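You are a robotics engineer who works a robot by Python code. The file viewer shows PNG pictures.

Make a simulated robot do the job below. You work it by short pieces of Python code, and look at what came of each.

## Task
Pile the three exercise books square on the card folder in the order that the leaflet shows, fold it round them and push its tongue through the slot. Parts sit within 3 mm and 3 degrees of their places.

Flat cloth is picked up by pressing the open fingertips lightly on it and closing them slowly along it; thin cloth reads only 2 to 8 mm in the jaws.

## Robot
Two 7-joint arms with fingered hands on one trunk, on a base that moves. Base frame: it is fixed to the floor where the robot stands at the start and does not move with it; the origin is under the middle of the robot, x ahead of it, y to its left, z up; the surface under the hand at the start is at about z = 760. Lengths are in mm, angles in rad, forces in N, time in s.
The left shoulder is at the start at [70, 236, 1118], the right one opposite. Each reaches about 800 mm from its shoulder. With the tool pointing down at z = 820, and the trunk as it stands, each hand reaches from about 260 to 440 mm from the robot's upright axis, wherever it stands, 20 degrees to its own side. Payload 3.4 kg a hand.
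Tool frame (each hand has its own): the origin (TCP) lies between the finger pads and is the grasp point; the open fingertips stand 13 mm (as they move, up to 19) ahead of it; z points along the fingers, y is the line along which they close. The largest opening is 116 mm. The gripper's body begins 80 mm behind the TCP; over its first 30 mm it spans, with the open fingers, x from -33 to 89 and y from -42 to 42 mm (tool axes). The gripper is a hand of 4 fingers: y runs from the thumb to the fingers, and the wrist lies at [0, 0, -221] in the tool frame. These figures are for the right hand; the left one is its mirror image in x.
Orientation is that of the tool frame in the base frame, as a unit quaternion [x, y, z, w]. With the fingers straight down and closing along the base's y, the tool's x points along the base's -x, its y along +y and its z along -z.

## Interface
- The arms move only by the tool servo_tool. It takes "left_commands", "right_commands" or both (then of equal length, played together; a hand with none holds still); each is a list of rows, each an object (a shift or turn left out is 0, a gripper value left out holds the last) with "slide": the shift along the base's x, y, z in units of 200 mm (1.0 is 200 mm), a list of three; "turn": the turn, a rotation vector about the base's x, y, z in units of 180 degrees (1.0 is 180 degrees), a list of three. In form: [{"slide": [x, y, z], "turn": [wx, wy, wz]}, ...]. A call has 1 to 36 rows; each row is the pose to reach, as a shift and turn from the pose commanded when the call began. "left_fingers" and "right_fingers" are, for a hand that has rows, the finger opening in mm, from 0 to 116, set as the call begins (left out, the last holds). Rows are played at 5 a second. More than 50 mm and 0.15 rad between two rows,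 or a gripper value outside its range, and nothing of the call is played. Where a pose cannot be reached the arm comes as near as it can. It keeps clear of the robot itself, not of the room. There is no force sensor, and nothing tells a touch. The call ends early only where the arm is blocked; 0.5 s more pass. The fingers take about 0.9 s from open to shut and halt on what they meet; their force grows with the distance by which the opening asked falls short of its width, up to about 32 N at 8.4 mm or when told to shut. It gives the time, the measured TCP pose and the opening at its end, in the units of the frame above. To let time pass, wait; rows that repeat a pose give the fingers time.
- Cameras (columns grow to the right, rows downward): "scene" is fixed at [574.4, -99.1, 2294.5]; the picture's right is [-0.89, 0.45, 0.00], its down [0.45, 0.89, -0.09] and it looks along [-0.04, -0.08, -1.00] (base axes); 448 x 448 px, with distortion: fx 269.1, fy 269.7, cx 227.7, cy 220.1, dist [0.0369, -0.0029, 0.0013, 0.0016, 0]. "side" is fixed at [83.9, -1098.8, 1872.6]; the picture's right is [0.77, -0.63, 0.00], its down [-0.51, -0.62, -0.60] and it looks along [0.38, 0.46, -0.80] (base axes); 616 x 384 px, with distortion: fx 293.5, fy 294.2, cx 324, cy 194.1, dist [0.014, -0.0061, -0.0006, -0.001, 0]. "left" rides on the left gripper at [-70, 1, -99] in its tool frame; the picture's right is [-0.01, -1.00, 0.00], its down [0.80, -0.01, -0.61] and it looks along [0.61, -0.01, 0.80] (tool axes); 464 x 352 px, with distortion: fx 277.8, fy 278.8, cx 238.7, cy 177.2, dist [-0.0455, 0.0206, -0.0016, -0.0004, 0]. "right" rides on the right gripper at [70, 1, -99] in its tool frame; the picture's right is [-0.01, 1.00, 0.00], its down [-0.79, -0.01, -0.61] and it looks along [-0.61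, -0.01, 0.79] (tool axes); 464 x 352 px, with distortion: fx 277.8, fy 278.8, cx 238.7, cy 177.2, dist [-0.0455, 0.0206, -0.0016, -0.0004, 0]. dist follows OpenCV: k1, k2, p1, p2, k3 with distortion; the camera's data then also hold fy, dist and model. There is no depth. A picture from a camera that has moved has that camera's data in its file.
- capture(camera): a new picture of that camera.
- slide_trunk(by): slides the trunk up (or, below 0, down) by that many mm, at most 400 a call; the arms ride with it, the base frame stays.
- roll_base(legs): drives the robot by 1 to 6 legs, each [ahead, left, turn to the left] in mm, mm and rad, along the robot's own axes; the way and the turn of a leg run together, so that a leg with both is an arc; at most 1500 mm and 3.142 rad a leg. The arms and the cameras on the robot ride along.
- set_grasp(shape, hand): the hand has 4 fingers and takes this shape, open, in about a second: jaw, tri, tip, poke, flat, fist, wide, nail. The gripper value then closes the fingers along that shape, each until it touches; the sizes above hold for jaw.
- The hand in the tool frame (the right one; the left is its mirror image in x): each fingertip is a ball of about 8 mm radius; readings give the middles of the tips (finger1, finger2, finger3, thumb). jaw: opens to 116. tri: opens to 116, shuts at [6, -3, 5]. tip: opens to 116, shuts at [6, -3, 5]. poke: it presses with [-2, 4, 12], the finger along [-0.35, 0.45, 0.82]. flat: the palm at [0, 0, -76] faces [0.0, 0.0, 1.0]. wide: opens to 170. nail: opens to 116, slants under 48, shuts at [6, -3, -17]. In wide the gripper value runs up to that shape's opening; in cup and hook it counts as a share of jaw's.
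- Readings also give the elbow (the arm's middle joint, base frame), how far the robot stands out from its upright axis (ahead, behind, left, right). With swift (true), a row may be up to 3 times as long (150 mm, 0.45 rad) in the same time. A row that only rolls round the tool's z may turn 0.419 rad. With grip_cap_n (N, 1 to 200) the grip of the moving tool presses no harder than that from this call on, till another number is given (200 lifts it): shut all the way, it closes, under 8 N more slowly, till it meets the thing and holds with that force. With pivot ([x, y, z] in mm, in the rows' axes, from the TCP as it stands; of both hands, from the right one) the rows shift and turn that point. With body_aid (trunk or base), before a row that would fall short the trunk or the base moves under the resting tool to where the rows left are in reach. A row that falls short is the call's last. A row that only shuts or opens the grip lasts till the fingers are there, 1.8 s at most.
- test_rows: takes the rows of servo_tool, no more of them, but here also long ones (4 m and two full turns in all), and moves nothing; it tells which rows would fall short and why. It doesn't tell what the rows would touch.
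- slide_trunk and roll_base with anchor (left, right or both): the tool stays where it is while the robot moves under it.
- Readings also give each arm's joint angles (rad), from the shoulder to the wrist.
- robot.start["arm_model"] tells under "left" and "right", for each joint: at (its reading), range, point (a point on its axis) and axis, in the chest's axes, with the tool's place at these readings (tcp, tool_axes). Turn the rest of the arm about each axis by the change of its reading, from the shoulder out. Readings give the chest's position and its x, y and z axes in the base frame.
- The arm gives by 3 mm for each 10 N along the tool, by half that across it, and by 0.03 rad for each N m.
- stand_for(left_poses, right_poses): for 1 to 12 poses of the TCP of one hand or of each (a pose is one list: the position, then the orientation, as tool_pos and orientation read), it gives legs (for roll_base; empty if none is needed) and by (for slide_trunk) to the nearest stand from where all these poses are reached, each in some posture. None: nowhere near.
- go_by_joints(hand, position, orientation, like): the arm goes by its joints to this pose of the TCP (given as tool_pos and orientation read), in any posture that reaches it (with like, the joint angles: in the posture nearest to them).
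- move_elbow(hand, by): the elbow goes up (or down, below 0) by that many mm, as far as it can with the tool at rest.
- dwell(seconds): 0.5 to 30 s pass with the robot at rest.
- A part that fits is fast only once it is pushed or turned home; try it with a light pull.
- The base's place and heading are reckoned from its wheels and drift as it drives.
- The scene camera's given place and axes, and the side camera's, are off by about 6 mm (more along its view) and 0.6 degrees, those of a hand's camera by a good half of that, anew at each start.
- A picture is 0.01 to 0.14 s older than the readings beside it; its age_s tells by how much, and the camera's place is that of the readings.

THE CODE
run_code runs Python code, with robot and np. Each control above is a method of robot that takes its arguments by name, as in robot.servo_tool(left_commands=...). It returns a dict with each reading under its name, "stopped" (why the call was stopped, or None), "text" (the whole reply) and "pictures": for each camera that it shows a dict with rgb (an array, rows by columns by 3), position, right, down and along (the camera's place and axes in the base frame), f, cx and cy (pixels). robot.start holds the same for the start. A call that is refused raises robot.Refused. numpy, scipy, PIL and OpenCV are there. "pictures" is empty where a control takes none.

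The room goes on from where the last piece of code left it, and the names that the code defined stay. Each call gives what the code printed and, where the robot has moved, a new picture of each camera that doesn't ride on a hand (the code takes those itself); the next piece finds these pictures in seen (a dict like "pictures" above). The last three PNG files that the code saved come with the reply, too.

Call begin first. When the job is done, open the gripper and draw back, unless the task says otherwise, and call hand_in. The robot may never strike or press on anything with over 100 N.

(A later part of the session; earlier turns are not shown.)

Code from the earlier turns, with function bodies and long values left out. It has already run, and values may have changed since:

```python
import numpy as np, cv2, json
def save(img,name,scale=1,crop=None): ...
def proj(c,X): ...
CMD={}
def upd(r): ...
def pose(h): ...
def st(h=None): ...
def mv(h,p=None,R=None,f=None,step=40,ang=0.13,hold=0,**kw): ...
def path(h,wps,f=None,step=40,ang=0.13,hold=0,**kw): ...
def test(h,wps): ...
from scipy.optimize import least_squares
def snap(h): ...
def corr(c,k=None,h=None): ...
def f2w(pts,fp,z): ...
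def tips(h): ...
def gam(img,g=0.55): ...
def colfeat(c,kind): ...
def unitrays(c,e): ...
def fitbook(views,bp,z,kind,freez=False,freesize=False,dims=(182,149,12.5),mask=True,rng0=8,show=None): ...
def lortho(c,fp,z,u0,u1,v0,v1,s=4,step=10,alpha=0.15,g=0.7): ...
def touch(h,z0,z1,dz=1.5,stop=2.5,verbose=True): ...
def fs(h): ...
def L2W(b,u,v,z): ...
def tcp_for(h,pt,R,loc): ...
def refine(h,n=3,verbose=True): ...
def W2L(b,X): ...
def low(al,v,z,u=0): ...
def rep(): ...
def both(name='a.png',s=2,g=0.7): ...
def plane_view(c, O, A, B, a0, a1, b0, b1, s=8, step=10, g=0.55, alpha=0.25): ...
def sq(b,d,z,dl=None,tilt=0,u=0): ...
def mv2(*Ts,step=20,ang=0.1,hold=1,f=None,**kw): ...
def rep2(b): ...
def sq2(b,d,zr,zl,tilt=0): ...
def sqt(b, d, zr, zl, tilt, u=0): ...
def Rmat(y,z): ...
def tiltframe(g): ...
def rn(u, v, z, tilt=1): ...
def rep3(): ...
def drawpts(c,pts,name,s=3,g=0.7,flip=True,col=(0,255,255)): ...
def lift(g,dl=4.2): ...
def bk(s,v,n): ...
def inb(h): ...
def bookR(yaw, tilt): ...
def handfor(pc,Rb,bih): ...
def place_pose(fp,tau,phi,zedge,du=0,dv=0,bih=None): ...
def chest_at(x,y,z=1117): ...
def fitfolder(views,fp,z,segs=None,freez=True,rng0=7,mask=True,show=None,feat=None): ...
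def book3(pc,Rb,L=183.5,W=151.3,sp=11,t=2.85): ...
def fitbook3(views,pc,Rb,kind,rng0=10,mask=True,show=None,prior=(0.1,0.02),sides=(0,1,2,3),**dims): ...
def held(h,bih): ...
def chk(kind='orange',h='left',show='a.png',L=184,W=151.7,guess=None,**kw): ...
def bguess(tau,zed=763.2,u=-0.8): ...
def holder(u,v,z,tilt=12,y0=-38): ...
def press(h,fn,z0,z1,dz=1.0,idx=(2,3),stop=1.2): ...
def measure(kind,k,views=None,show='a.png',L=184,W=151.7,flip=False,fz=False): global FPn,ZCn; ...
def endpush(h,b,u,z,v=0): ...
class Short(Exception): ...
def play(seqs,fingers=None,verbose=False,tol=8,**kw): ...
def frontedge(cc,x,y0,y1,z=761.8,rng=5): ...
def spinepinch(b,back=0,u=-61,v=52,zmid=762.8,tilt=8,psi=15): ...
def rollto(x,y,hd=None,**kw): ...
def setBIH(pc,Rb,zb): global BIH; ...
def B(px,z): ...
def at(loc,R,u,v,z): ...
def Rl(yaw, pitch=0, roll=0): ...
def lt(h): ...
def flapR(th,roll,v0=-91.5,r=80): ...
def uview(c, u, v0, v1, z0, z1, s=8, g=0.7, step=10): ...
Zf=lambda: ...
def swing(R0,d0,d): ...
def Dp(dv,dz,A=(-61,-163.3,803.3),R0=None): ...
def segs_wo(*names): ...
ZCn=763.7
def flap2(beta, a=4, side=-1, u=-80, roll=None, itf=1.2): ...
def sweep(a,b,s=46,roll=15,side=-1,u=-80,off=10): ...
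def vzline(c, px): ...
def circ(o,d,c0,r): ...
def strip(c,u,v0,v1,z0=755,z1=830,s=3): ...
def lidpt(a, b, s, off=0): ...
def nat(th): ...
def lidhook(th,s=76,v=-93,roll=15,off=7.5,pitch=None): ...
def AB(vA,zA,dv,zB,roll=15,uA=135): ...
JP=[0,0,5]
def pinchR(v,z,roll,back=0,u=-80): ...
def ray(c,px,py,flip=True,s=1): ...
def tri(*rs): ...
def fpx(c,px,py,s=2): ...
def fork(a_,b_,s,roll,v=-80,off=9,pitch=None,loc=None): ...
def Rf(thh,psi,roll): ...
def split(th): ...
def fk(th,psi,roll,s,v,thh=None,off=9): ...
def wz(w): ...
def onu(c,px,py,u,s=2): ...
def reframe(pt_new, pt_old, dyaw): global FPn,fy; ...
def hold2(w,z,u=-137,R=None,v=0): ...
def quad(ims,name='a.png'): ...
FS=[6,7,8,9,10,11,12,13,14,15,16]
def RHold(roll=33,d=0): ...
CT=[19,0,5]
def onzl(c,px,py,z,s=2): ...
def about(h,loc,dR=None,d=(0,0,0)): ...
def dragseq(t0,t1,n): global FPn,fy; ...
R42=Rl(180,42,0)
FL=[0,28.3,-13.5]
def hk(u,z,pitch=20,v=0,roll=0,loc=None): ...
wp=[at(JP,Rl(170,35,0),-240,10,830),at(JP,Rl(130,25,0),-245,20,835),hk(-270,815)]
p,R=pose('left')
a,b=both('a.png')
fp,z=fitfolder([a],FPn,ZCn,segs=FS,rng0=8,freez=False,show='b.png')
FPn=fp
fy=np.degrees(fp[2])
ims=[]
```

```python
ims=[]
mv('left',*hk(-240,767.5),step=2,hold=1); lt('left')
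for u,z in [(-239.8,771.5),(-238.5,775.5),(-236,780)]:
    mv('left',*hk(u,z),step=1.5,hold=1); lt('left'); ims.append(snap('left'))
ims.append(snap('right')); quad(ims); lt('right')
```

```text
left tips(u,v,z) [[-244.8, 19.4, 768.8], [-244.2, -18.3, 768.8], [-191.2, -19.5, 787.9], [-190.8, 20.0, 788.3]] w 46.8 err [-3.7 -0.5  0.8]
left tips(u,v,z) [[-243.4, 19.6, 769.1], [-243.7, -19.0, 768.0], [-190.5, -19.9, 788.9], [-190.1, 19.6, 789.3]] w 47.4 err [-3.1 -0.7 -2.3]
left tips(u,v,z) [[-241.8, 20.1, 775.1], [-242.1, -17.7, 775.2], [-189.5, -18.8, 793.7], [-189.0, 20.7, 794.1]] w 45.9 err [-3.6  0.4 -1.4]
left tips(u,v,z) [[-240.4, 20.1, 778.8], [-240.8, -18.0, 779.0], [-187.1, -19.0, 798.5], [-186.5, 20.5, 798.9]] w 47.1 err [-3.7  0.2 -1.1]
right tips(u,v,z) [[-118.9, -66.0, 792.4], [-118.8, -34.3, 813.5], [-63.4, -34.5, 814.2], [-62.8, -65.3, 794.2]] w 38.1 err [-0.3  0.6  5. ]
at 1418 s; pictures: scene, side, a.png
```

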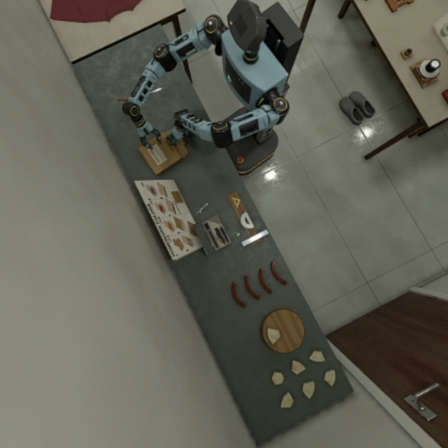

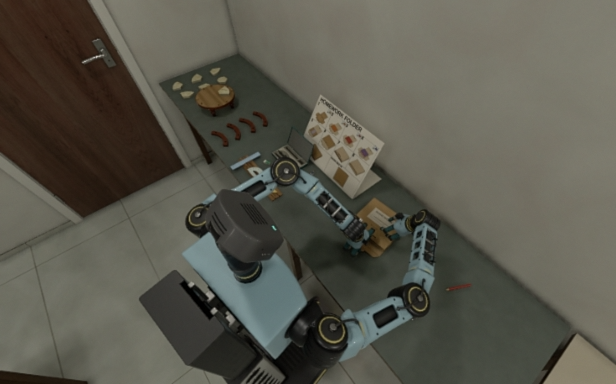

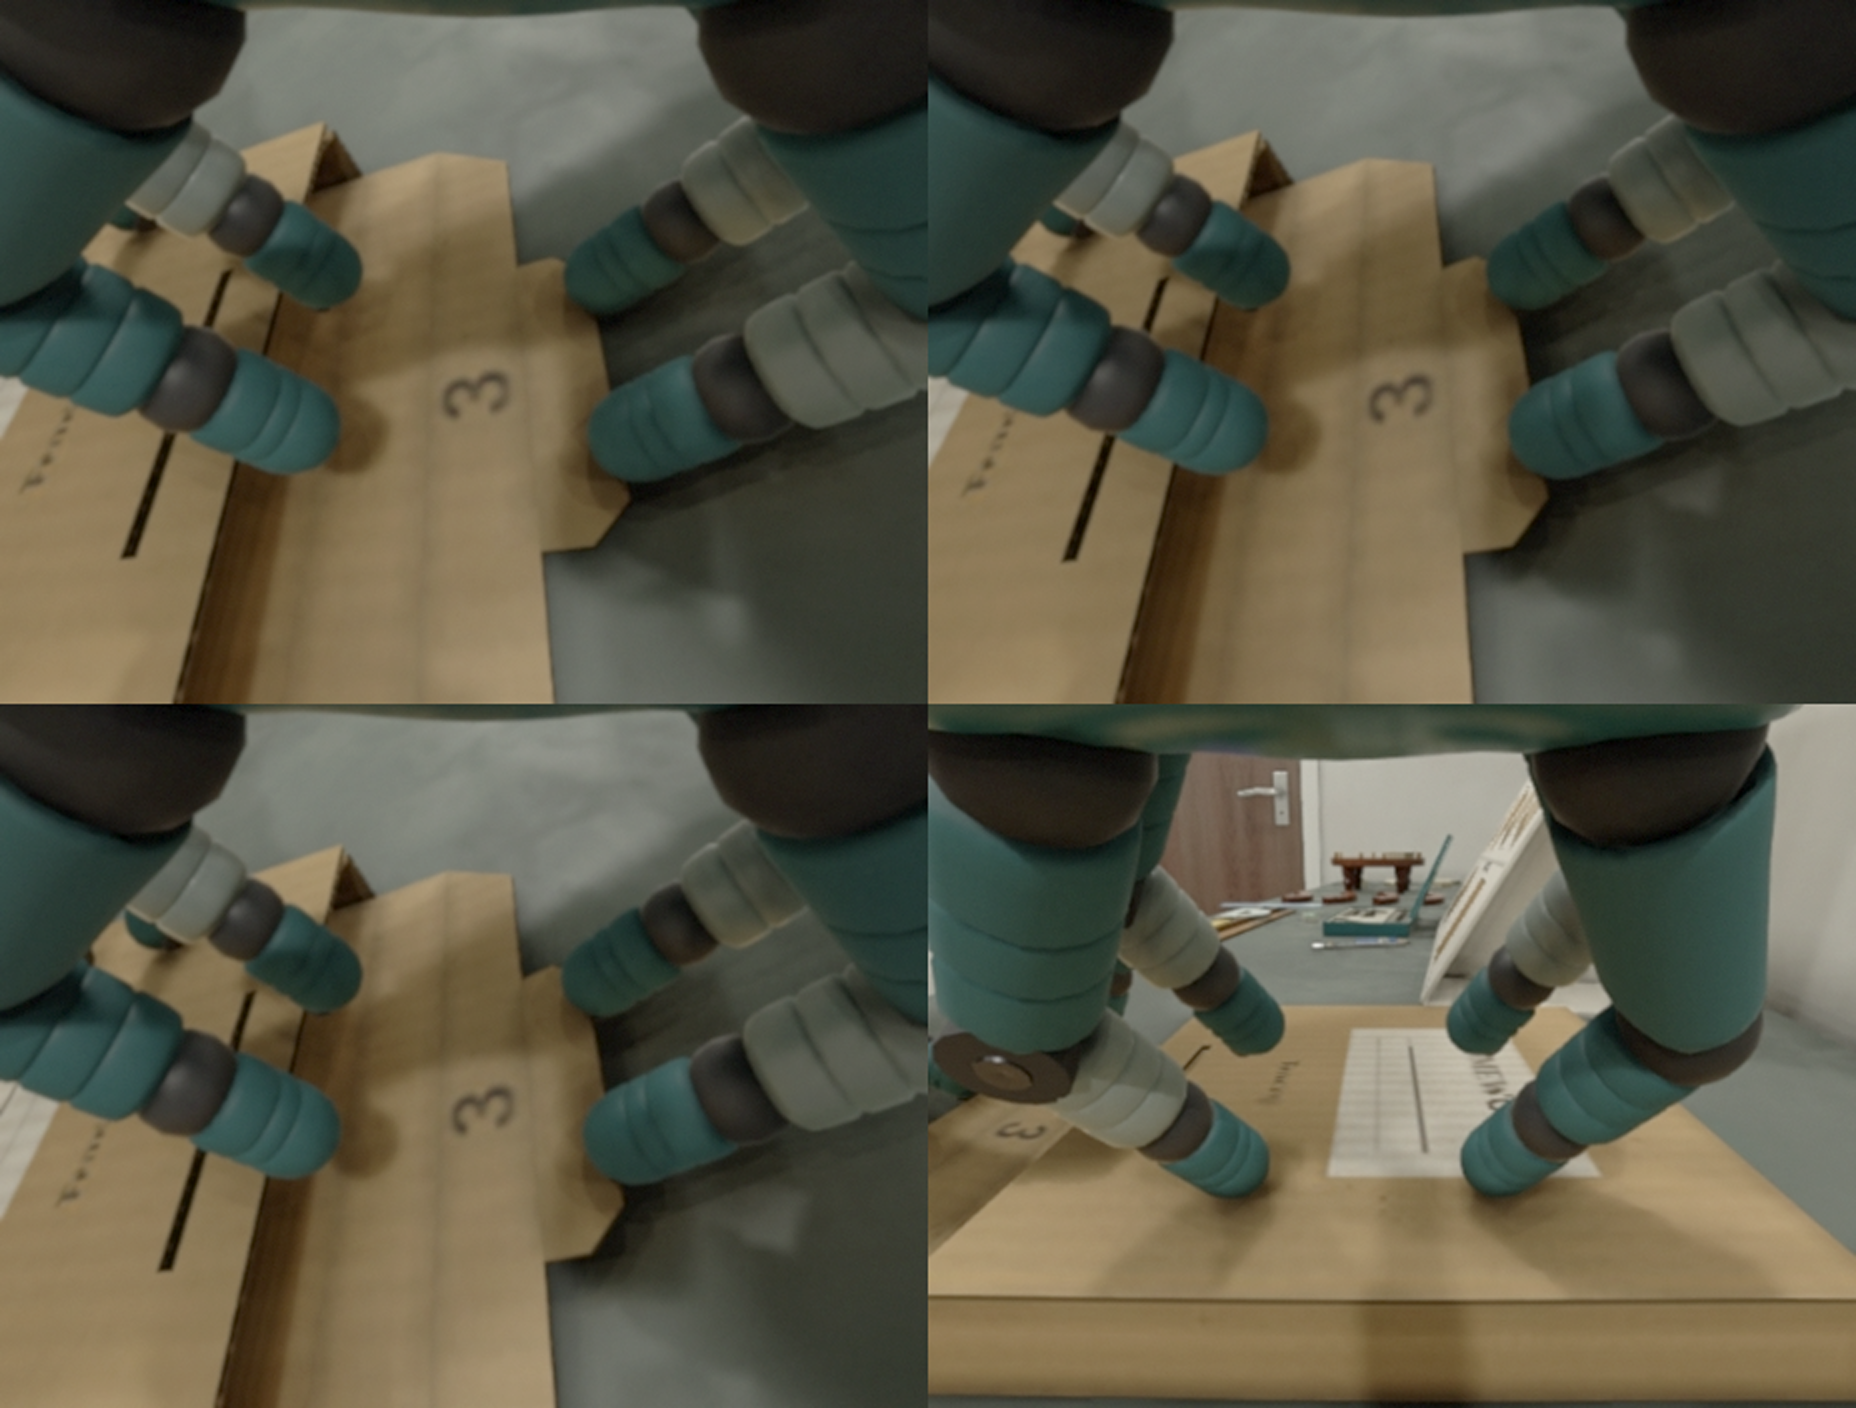

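```python
LW,LF,LT=26.4,22.2,16.0
def chain(ang,s,z0=763.0,u0=-176.0):
    a_,b_,g_=np.radians(ang); u,z=u0,z0
    for L_,t in ((LW,a_),(LF,a_+b_),(LT,a_+b_+g_)):
        d=min(s,L_); u-=d*np.cos(t); z+=d*np.sin(t); s-=d
        if s<=0: break
    return u,z
def cpts(ang,sv,du=0):
    out=[]
    for s,v in sv:
        u,z=chain(ang,s); out.append(f2w([(u+du,v)],FPn,z)[0])
    return np.array(out)
COUT=[(0,93.5),(26.4,93.5),(48.6,77.5),(48.6,34),(57.6,34),(64.6,27),(64.6,-27),(57.6,-34),(48.6,-34),(48.6,-77.5),(26.4,-93.5),(0,-93.5)]
def cfit(obs,x0,free_du=True):
    # obs: (camera, s, v, px, py) in the flipped 2x picture
    def res(x):
        r=[]
        for c,s,v,px,py in obs:
            cc,uv=fpx(c,px,py); r+=list(proj(cc,cpts(x[:3],[(s,v+x[4])],x[3]))[0]-np.array(uv))
        return np.r_[r,x[3]*0.5,x[4]*0.5]
    s=least_squares(res,np.r_[x0,0,0]); x=s.x
    print('a,b,g',x[:3].round(1),'du,dv',x[3:].round(1),'rms',np.sqrt(np.mean(s.fun**2)).round(2),'root',np.round(chain(x[:3],48.6),1),'tip',np.round(chain(x[:3],64.6),1)); return x
a=ims[2]
x=cfit([(a,48.6,34,545,558),(a,57.6,34,595,550),(a,64.6,27,625,506),(a,48.6,-77.5,512,171),(a,26.4,-93.5,446,167),(a,48.6,-34,524,273)],[3,3,15])
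a0=ims[0]
x=cfit([(a0,48.6,34,542,552),(a0,57.6,34,595,546),(a0,64.6,27,630,497),(a0,48.6,-77.5,506,159),(a0,26.4,-93.5,438,153),(a0,48.6,-34,517,266)],[3,3,15])
```

```text
a,b,g [4.8 4.1 6.1] du,dv [1.9 1. ] rms 1.54 root [-224.2  768.6] tip [-239.7  772.8]
a,b,g [0.2 3.  3. ] du,dv [ 0.3 -0.8] rms 0.32 root [-224.6  764.4] tip [-240.5  766.1]
at 1418 s; pictures: none, as the robot has not moved
```

```python
ims=[]
for u,z in [(-233,782),(-229.5,784),(-225,785.5)]:
    mv('left',*hk(u,z),step=1.5,hold=1); lt('left'); ims.append(snap('left'))
ims.append(snap('right')); quad(ims); lt('right')
```

```text
left tips(u,v,z) [[-237.1, 21.2, 778.8], [-236.5, -16.0, 778.7], [-183.8, -18.0, 798.5], [-183.2, 21.5, 798.9]] w 47.1 err [-3.5  1.3 -3.1]
left tips(u,v,z) [[-232.4, 21.2, 785.3], [-233.2, -16.1, 783.5], [-181.2, -18.0, 802.7], [-180.4, 21.5, 803.0]] w 45.9 err [-4.3  1.3 -1. ]
left tips(u,v,z) [[-224.6, 19.5, 783.0], [-224.0, -17.8, 782.6], [-172.1, -19.2, 802.0], [-171.7, 20.3, 802.3]] w 46.6 err [ 0.4  0.6 -3.3]
right tips(u,v,z) [[-118.6, -66.5, 791.6], [-117.6, -35.0, 813.1], [-62.2, -35.0, 813.6], [-61.8, -66.8, 792.5]] w 39.3 err [1.  0.2 4.5]
at 1422 s; pictures: scene, side, a.png
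```

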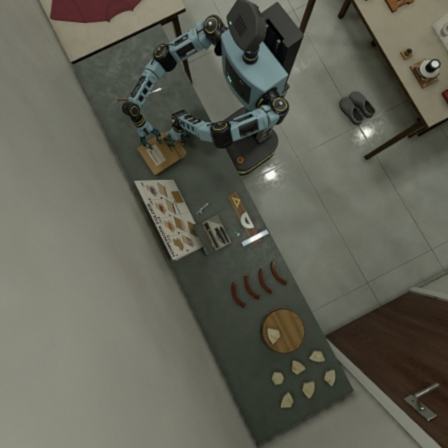

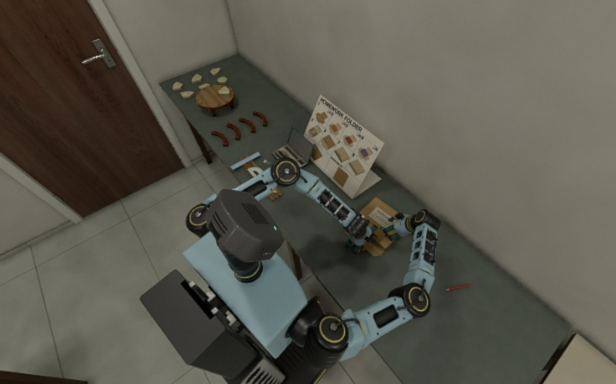

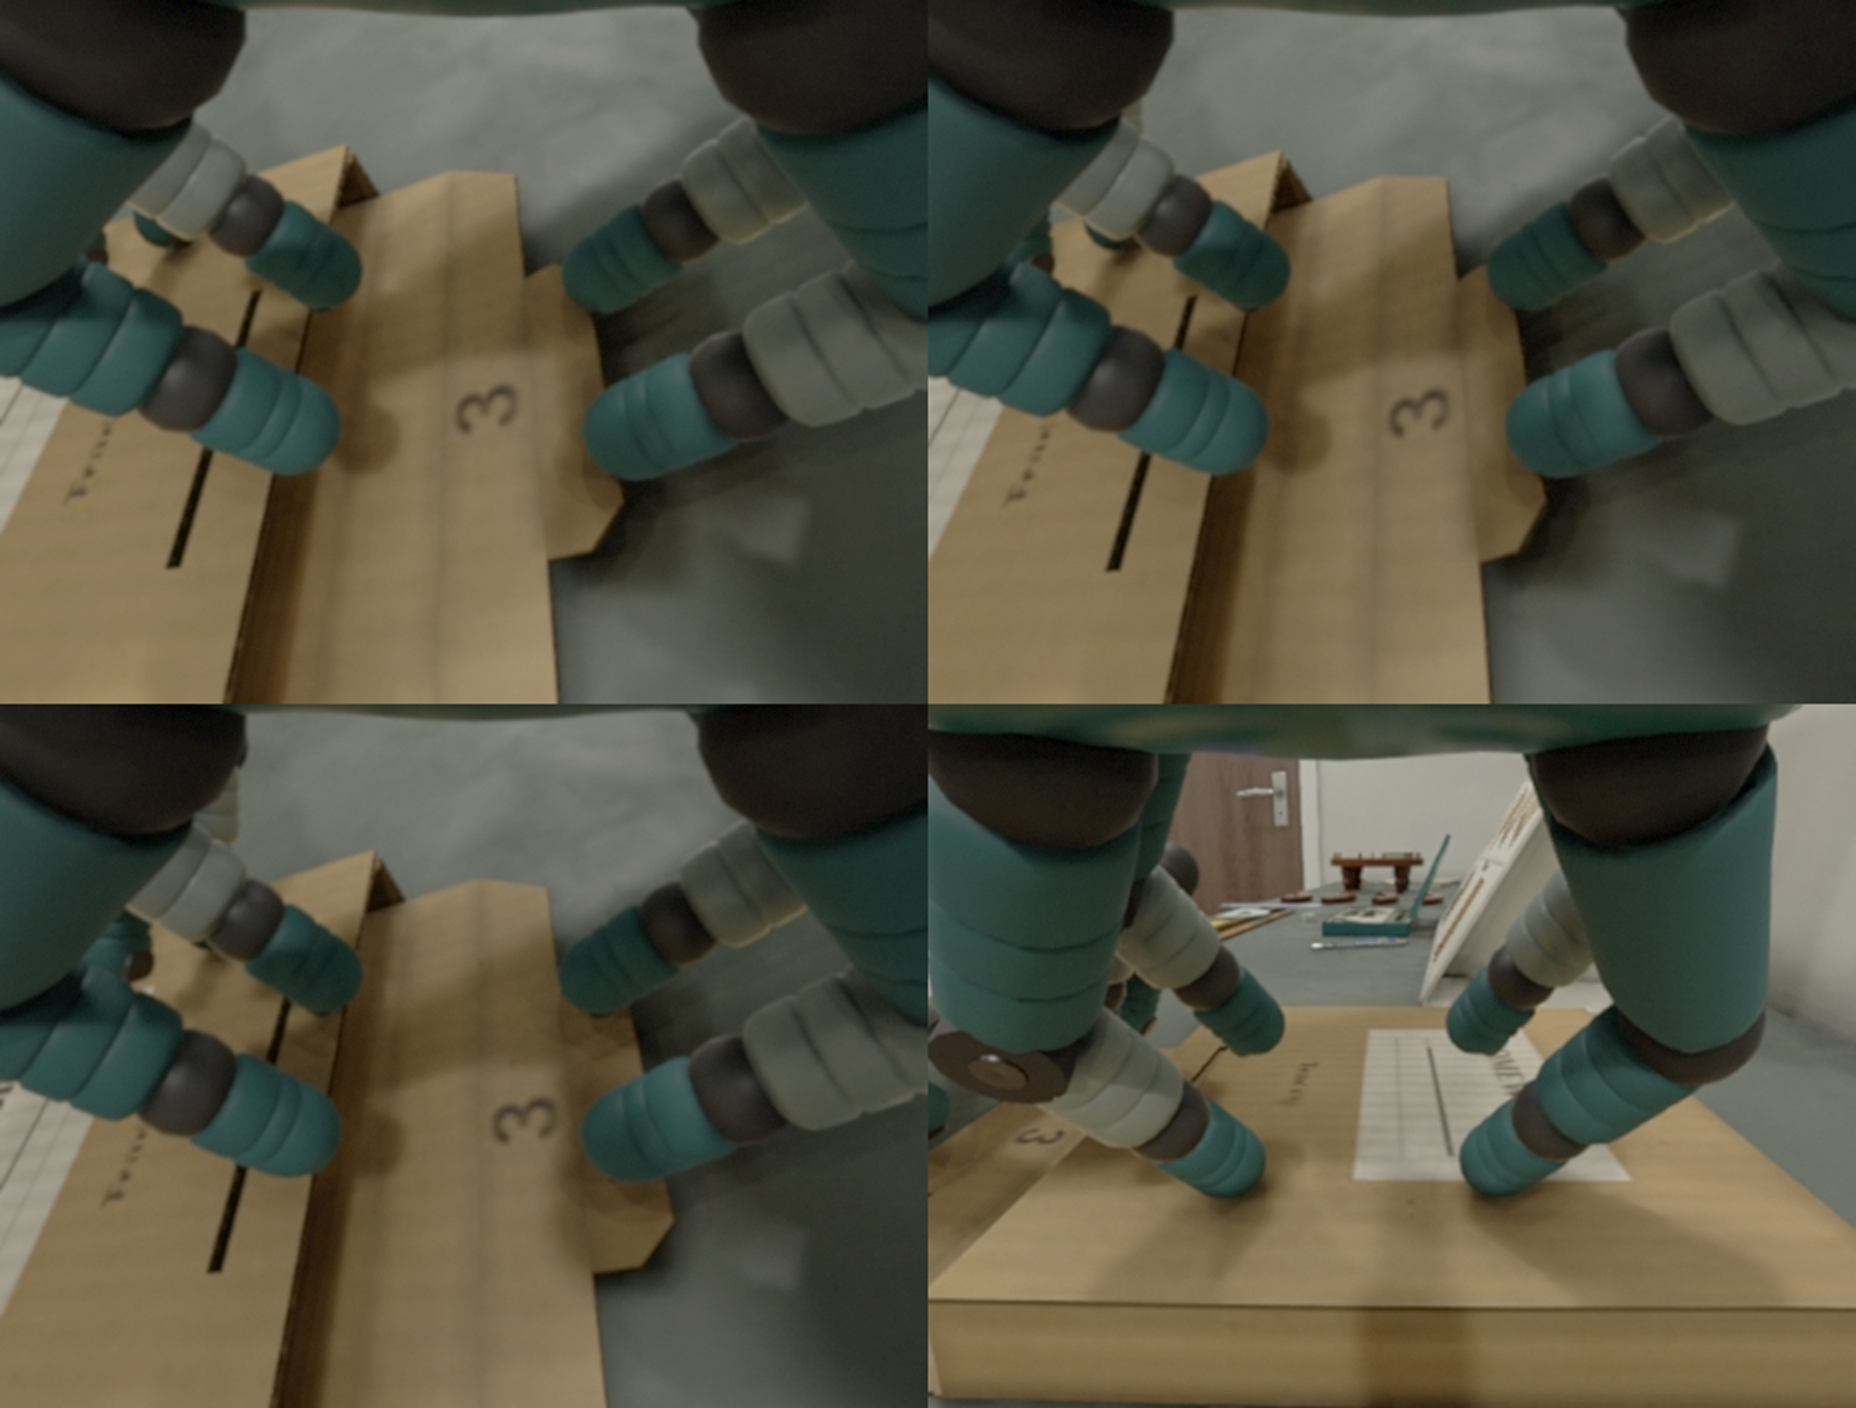

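```python
def cfit(obs,x0,w=0.05):
    def res(x):
        r=[]
        for c,s,v,px,py in obs:
            cc,uv=fpx(c,px,py); P=cpts(x[:3],[(s,v+x[4])],x[3]); u,z=chain(x[:3],s)
            P=P+np.array([np.cos(FPn[2]),np.sin(FPn[2]),0])*(-v*np.radians(x[5]))
            r+=list(proj(cc,P)[0]-np.array(uv))
        return np.r_[r,x[3]*w,x[4]*w,x[5]*0.3]
    s=least_squares(res,np.r_[x0,0,0,0]); x=s.x
    print('a,b,g',x[:3].round(1),'du,dv,yaw',x[3:].round(1),'rms',np.sqrt(np.mean(s.fun**2)).round(2),'root',np.round(chain(x[:3],48.6),1),'tip',np.round(chain(x[:3],64.6),1)); return x
c=ims[0]; x=cfit([(c,48.6,34,551,560),(c,57.6,34,594,551),(c,64.6,27,624,499),(c,48.6,-77.5,516,176),(c,26.4,-93.5,450,171),(c,48.6,-34,528,277),(c,0,-93.5,378,195)],[3,3,15])
c=ims[1]; x=cfit([(c,48.6,34,1481-928,562),(c,57.6,34,1519-928,553),(c,64.6,27,1546-928,497),(c,48.6,-77.5,1447-928,177),(c,26.4,-93.5,1383-928,176),(c,48.6,-34,1459-928,280),(c,0,-93.5,1310-928,202)],[3,3,15])
c=ims[2]; x=cfit([(c,48.6,34,594,1273-704),(c,57.6,34,642,1267-704),(c,64.6,27,674,1220-704),(c,48.6,-77.5,547,887-704),(c,26.4,-93.5,480,880-704),(c,0,-93.5,405,902-704)],[3,3,15])
```

```text
a,b,g [ 2.5  4.7 17.4] du,dv,yaw [ 5.   0.1 -0.9] rms 0.63 root [-224.4  766.9] tip [-239.   773.6]
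a,b,g [ 5.2  5.3 23. ] du,dv,yaw [ 8.6  1.8 -1.3] rms 0.8 root [-224.1  769.5] tip [-237.5  778.3]
a,b,g [0.7 3.7 5.9] du,dv,yaw [ 9.6  0.5 -1.4] rms 0.42 root [-224.5  765. ] tip [-240.3  767.9]
at 1422 s; pictures: none, as the robot has not moved
```

```python
reframe((-213,0),(-213+9.6,0.5),-1.4)
mv('left',*hk(-262,800),step=8,hold=0)
lt('right')
p,R=CMD['right']; mv('right',p+[0,0,10],step=3,hold=1,tol=12); lt('right')
rollto(91.6+55,-769.7+10,anchor='right'); lt('right'); lt('left')
wp=[at(CT,RHold(33),-76,-34,798)]
r=test('right',wp+[at(CT,RHold(33),-76,-34,784)])
if 'every row is in reach' in r['text']:
    path('right',wp,step=6,ang=0.05,hold=1); lt('right')
    mv('left',*hk(-256,780),step=10,hold=1)
    a,b=both('a.png'); st()
```

```text
FPn [ 794.06 -704.72] 8.425554702371711
right tips(u,v,z) [[-127.1, -65.3, 791.7], [-126.8, -33.2, 812.9], [-71.4, -32.1, 813.4], [-69.3, -63.9, 793.0]] w 39.3 err [0.5 0.2 4.3]
right tips(u,v,z) [[-127.6, -64.1, 798.7], [-127.4, -32.1, 819.9], [-72.0, -30.7, 820.3], [-69.8, -62.4, 799.8]] w 39.6 err [-0.2  1.4  1.2]
base [142.5, -758.6, 0.19]
right tips(u,v,z) [[-128.1, -63.7, 799.6], [-127.9, -31.6, 820.8], [-72.6, -30.3, 821.4], [-70.3, -62.1, 800.9]] w 39.6 err [0. 0. 0.]
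left tips(u,v,z) [[-205.8, 21.3, 797.2], [-207.2, -16.7, 796.2], [-153.4, -17.5, 816.2], [-152.9, 22.0, 816.6]] w 46.7 err [0. 0. 0.]
every row is in reach
right fingertips at the last pose, as now bent (base frame): [[696.0, -754.0, 783.0], [692.0, -722.0, 804.0], [747.0, -714.0, 803.0], [752.0, -745.0, 783.0]]
right tips(u,v,z) [[-104.5, -35.1, 795.9], [-103.5, -3.3, 817.3], [-48.1, -3.0, 817.1], [-46.7, -34.7, 796.4]] w 39.7 err [ 0.4 -0.9 -1.8]
left [ 570.2 -738.4  778.8] x [ 0.15 -0.99  0.  ] y [-0.93 -0.14 -0.34] z [ 0.34  0.05 -0.94] w 46.7 q [ 1.8  -0.07 -2.17  1.73  1.32 -0.99 -1.27] el [ 440.6 -504.1 1162.7]
right [ 722.3 -736.4  810.5] x [ 0.12 -0.83 -0.54] y [-0.99 -0.15  0.01] z [-0.09  0.54 -0.84] w 39.7 q [ 1.1   0.53 -1.16  1.2   1.62 -1.24 -2.6 ] el [  499.9 -1050.6  1013.8]
t 1431.1 base [142.4, -758.6, 0.19] chest [148.7, -759.2, 1117.1] out [633.0, 263.0, 297.0, 429.0]
at 1431 s; pictures: scene, side, a.png
```

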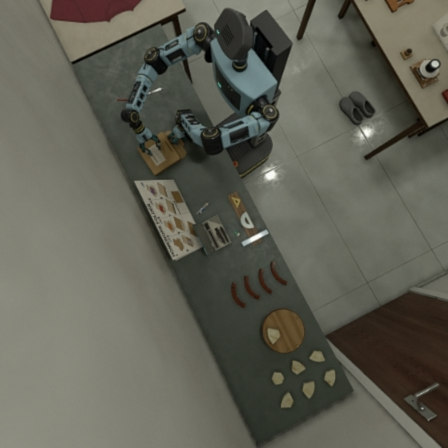

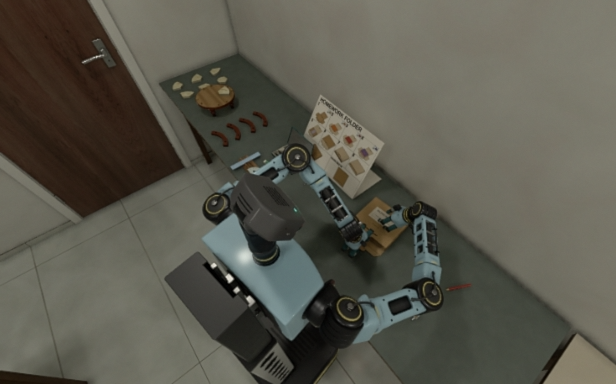

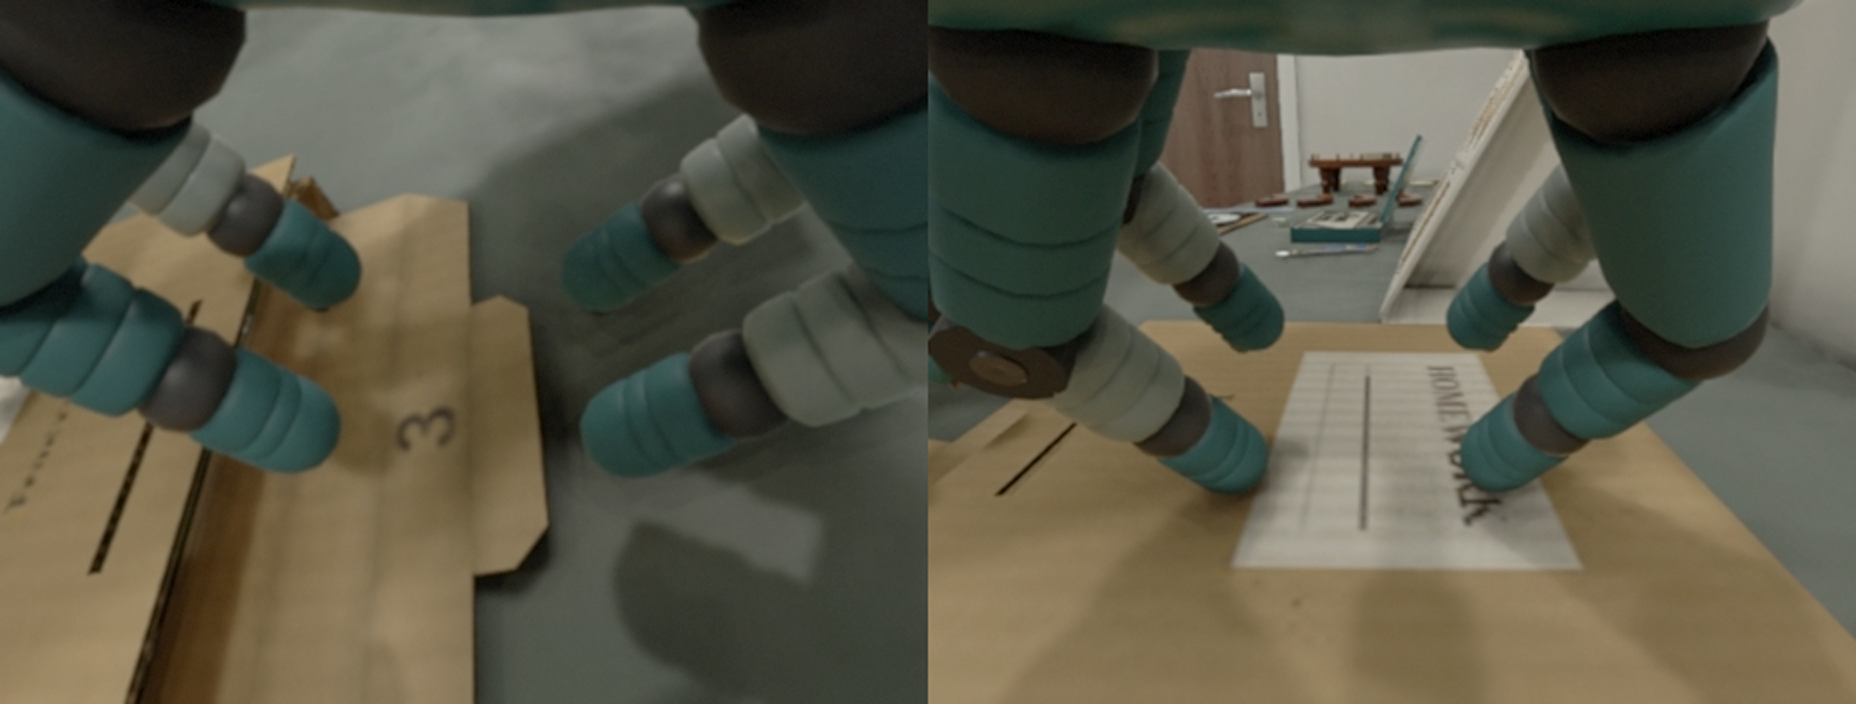

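```python
mv('right',*at(CT,RHold(33),-76,-34,790),step=3,hold=1); lt('right')
mv('right',*at(CT,RHold(33),-76,-34,785),step=2,hold=2,tol=14); lt('right')
mv('left',*hk(-254,776),step=3,hold=1,tol=14); lt('left')
a,b=both('a.png')
save(lortho(corr(a),FPn,763.7,-260,-150,-100,100,6),'b.png',1)
```

```text
right tips(u,v,z) [[-103.3, -35.3, 793.8], [-103.8, -2.6, 814.2], [-48.4, -2.6, 814.3], [-47.8, -34.2, 794.4]] w 40.3 err [-0.1 -0.4  3.3]
right tips(u,v,z) [[-104.5, -34.3, 793.7], [-103.8, -2.6, 814.2], [-48.4, -2.5, 814.6], [-48.9, -33.7, 794.1]] w 39.0 err [-0.  -0.4  8.5]
left tips(u,v,z) [[-255.6, 19.3, 779.5], [-256.8, -18.7, 778.9], [-202.9, -19.0, 798.7], [-202.6, 20.5, 798.7]] w 46.7 err [-1.5  0.2  2.8]
at 1435 s; pictures: scene, side, a.png, b.png
```

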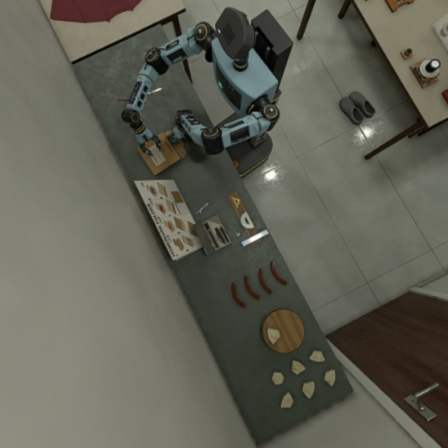

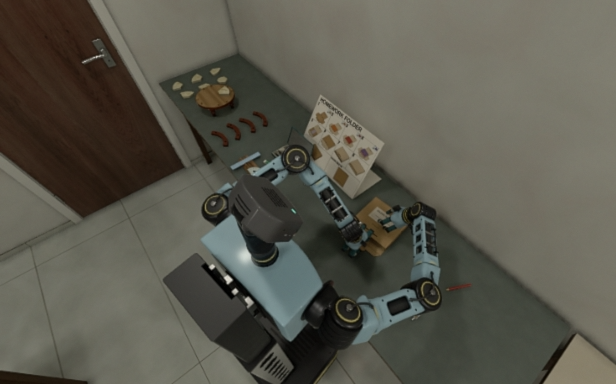

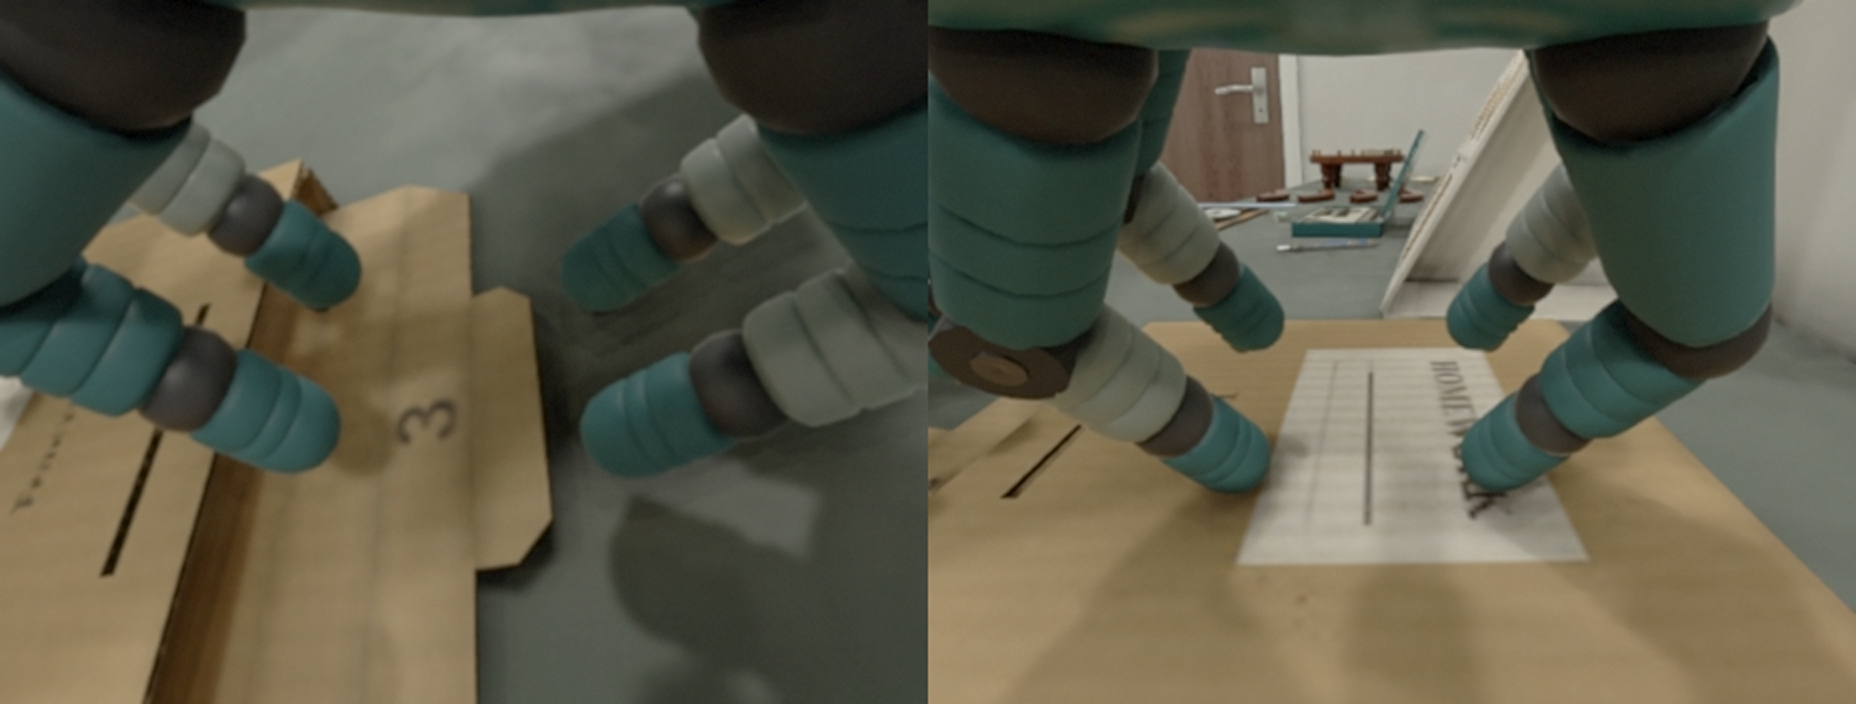

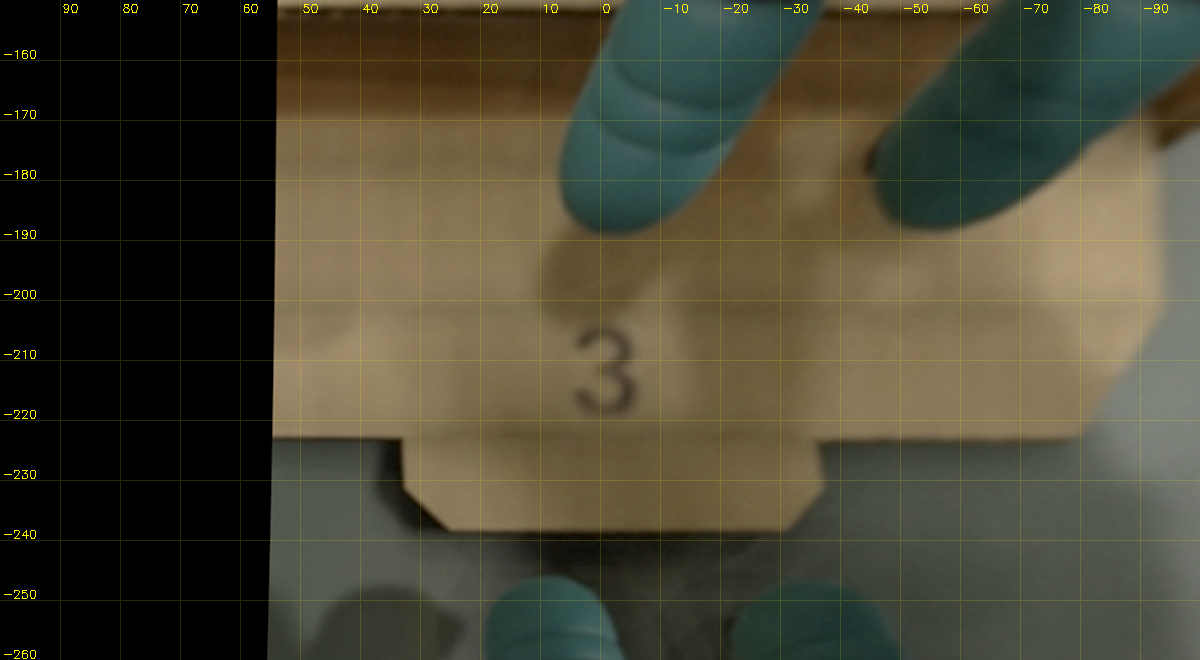

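```python
c=a; x=cfit([(c,48.6,34,477,570),(c,57.6,34,520,565),(c,64.6,27,552,518),(c,64.6,-27,530,298),(c,57.6,-34,502,287),(c,48.6,-77.5,469,194),(c,26.4,-93.5,407,186),(c,48.6,-34,472,296),(c,0,-93.5,336,209)],[1,3,8])
```

```text
a,b,g [0.6 3.3 6.7] du,dv,yaw [ 1.  -0.4  0.2] rms 0.52 root [-224.5  764.8] tip [-240.3  767.7]
at 1435 s; pictures: none, as the robot has not moved
```

```python
reframe((-213,0),(-212,-0.4),0.1)
OFF=np.zeros(2)
def nt():
    t=W2L(FPn,tips('left')); return t[:2].mean(0)
def hstep(u,z,pitch=20,v=0,step=1.5,gain=0.6,lim=3.5,hold=1,**kw):
    global OFF
    mv('left',*hk(u+OFF[0],z+OFF[1],pitch,v),step=step,hold=hold,tol=14,**kw)
    m=nt(); e=np.array([u-m[0],z-m[2]]); OFF=np.clip(OFF+gain*e,-lim,lim)
    print('aim',(u,z),'got',m.round(1),'off',OFF.round(1))
hstep(-253,771,step=3); hstep(-251,769); hstep(-249,768.7); hstep(-247,768.7)
ims=[snap('left')]
hstep(-246,769.5); ims.append(snap('left'))
hstep(-245.3,772.5); ims.append(snap('left'))
hstep(-243.8,776); ims.append(snap('left')); quad(ims)
```

```text
FPn [ 795.05 -704.6 ] 8.52555470237171
aim (-253, 771) got [-255.6   -0.6  773. ] off [ 1.5 -1.2]
aim (-251, 769) got [-251.7    0.   770.8] off [ 2.  -2.3]
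aim (-249, 768.7) got [-247.1    0.9  768.5] off [ 0.8 -2.2]
aim (-247, 768.7) got [-246.9    1.1  768.6] off [ 0.7 -2.1]
aim (-246, 769.5) got [-247.1   -1.1  770.4] off [ 1.4 -2.7]
aim (-245.3, 772.5) got [-245.4    0.9  771.2] off [ 1.4 -1.9]
aim (-243.8, 776) got [-243.4    0.2  775.9] off [ 1.2 -1.8]
at 1442 s; pictures: scene, side, a.png
```

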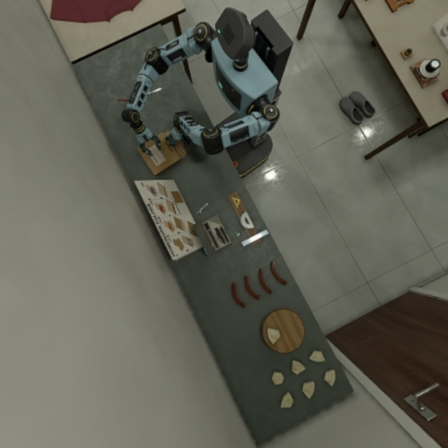

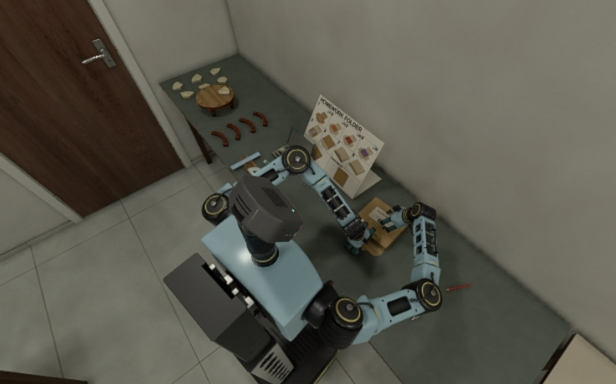

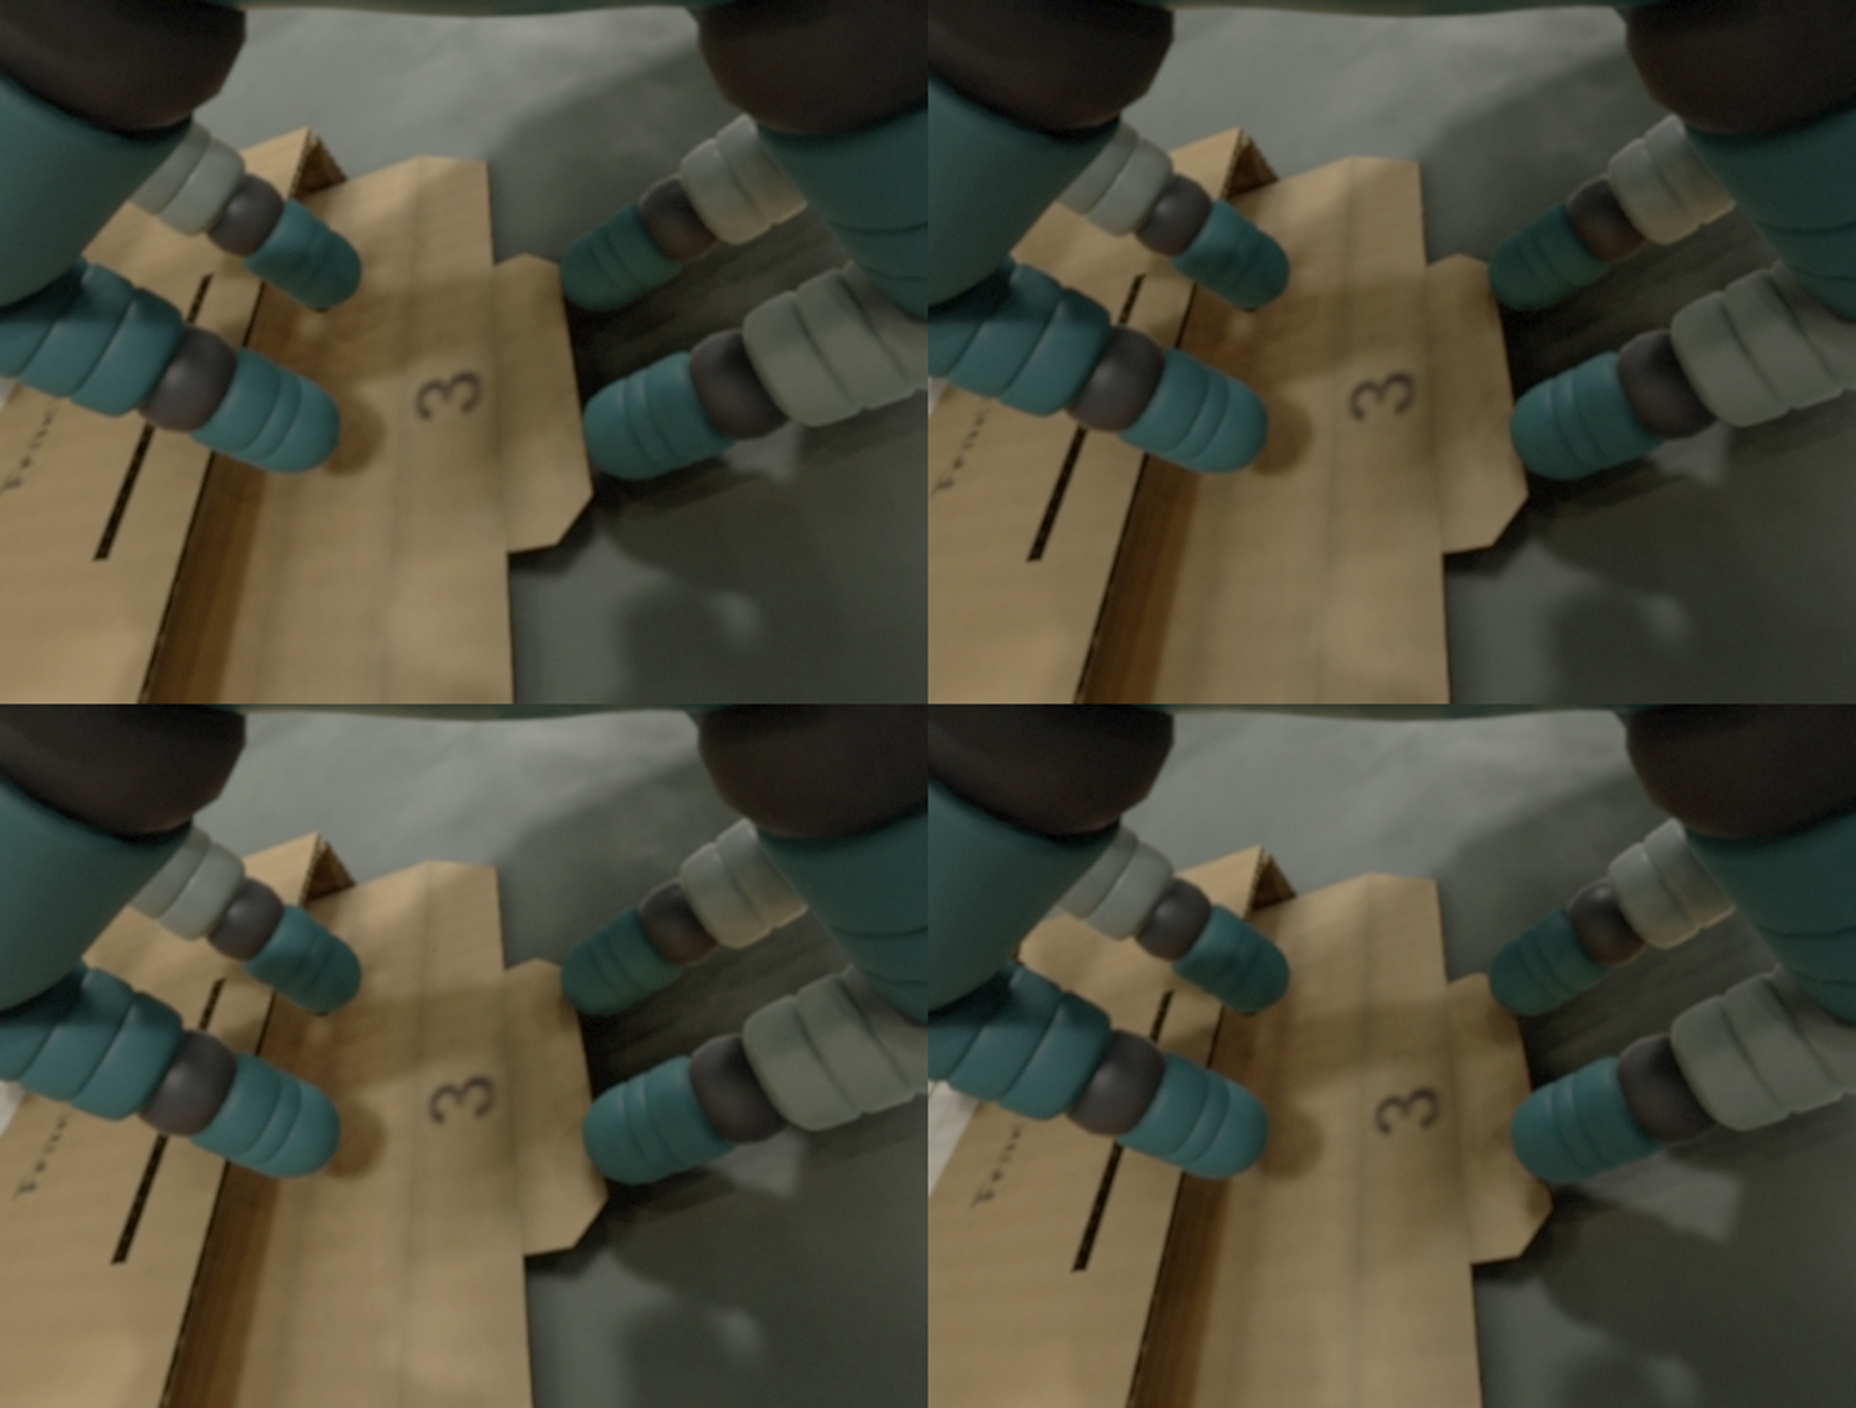

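```python
c=ims[0]; x=cfit([(c,48.6,34,509,552),(c,57.6,34,557,545),(c,64.6,27,593,494),(c,64.6,-27,558,263),(c,57.6,-34,527,253),(c,48.6,-77.5,486,161),(c,26.4,-93.5,420,156),(c,48.6,-34,494,265),(c,0,-93.5,345,180)],[1,3,8])
c=ims[2]; x=cfit([(c,48.6,34,525,551),(c,57.6,34,573,543),(c,64.6,27,609,492),(c,57.6,-34,540,254),(c,48.6,-77.5,497,163),(c,26.4,-93.5,431,156),(c,48.6,-34,505,266),(c,0,-93.5,355,181)],[1,3,8])
c=ims[3]; x=cfit([(c,48.6,34,1472-928,560),(c,57.6,34,1519-928,554),(c,64.6,27,1552-928,504),(c,57.6,-34,1482-928,268),(c,48.6,-77.5,1436-928,176),(c,26.4,-93.5,1370-928,169),(c,48.6,-34,1448-928,279),(c,0,-93.5,1297-928,192)],[1,3,8])
# where do the fingertips appear to be, in the camera's own terms
for c in (ims[0],ims[3]):
    cc=corr(c); print(W2L(FPn,np.array(cc['position'])[None]))
t=tips('left'); uv=proj(corr(ims[3]),t); print(((np.array([463,351])-uv)+0.5)*2)
im=gam(ims[3]['rgb'][::-1,::-1],0.6); save(im[110:300,220:400],'a.png',6)
```

```text
a,b,g [1.9 1.5 6.8] du,dv,yaw [ 0.6 -0.5  0.1] rms 0.56 root [-224.5  765.2] tip [-240.3  768. ]
a,b,g [1.3 1.4 8.4] du,dv,yaw [ 1.6 -0.3 -0.2] rms 0.48 root [-224.6  764.6] tip [-240.3  767.7]
a,b,g [0.8 2.8 8.1] du,dv,yaw [ 1.8  1.1 -0.1] rms 0.51 root [-224.6  764.7] tip [-240.2  767.9]
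[[-247.54   63.01  857.49]]
[[-241.82   64.69  864.47]]
[[638.68 431.66]
 [607.62 272.79]
 [337.03 267.44]
 [303.96 435.02]]
at 1442 s; pictures: a.png
```

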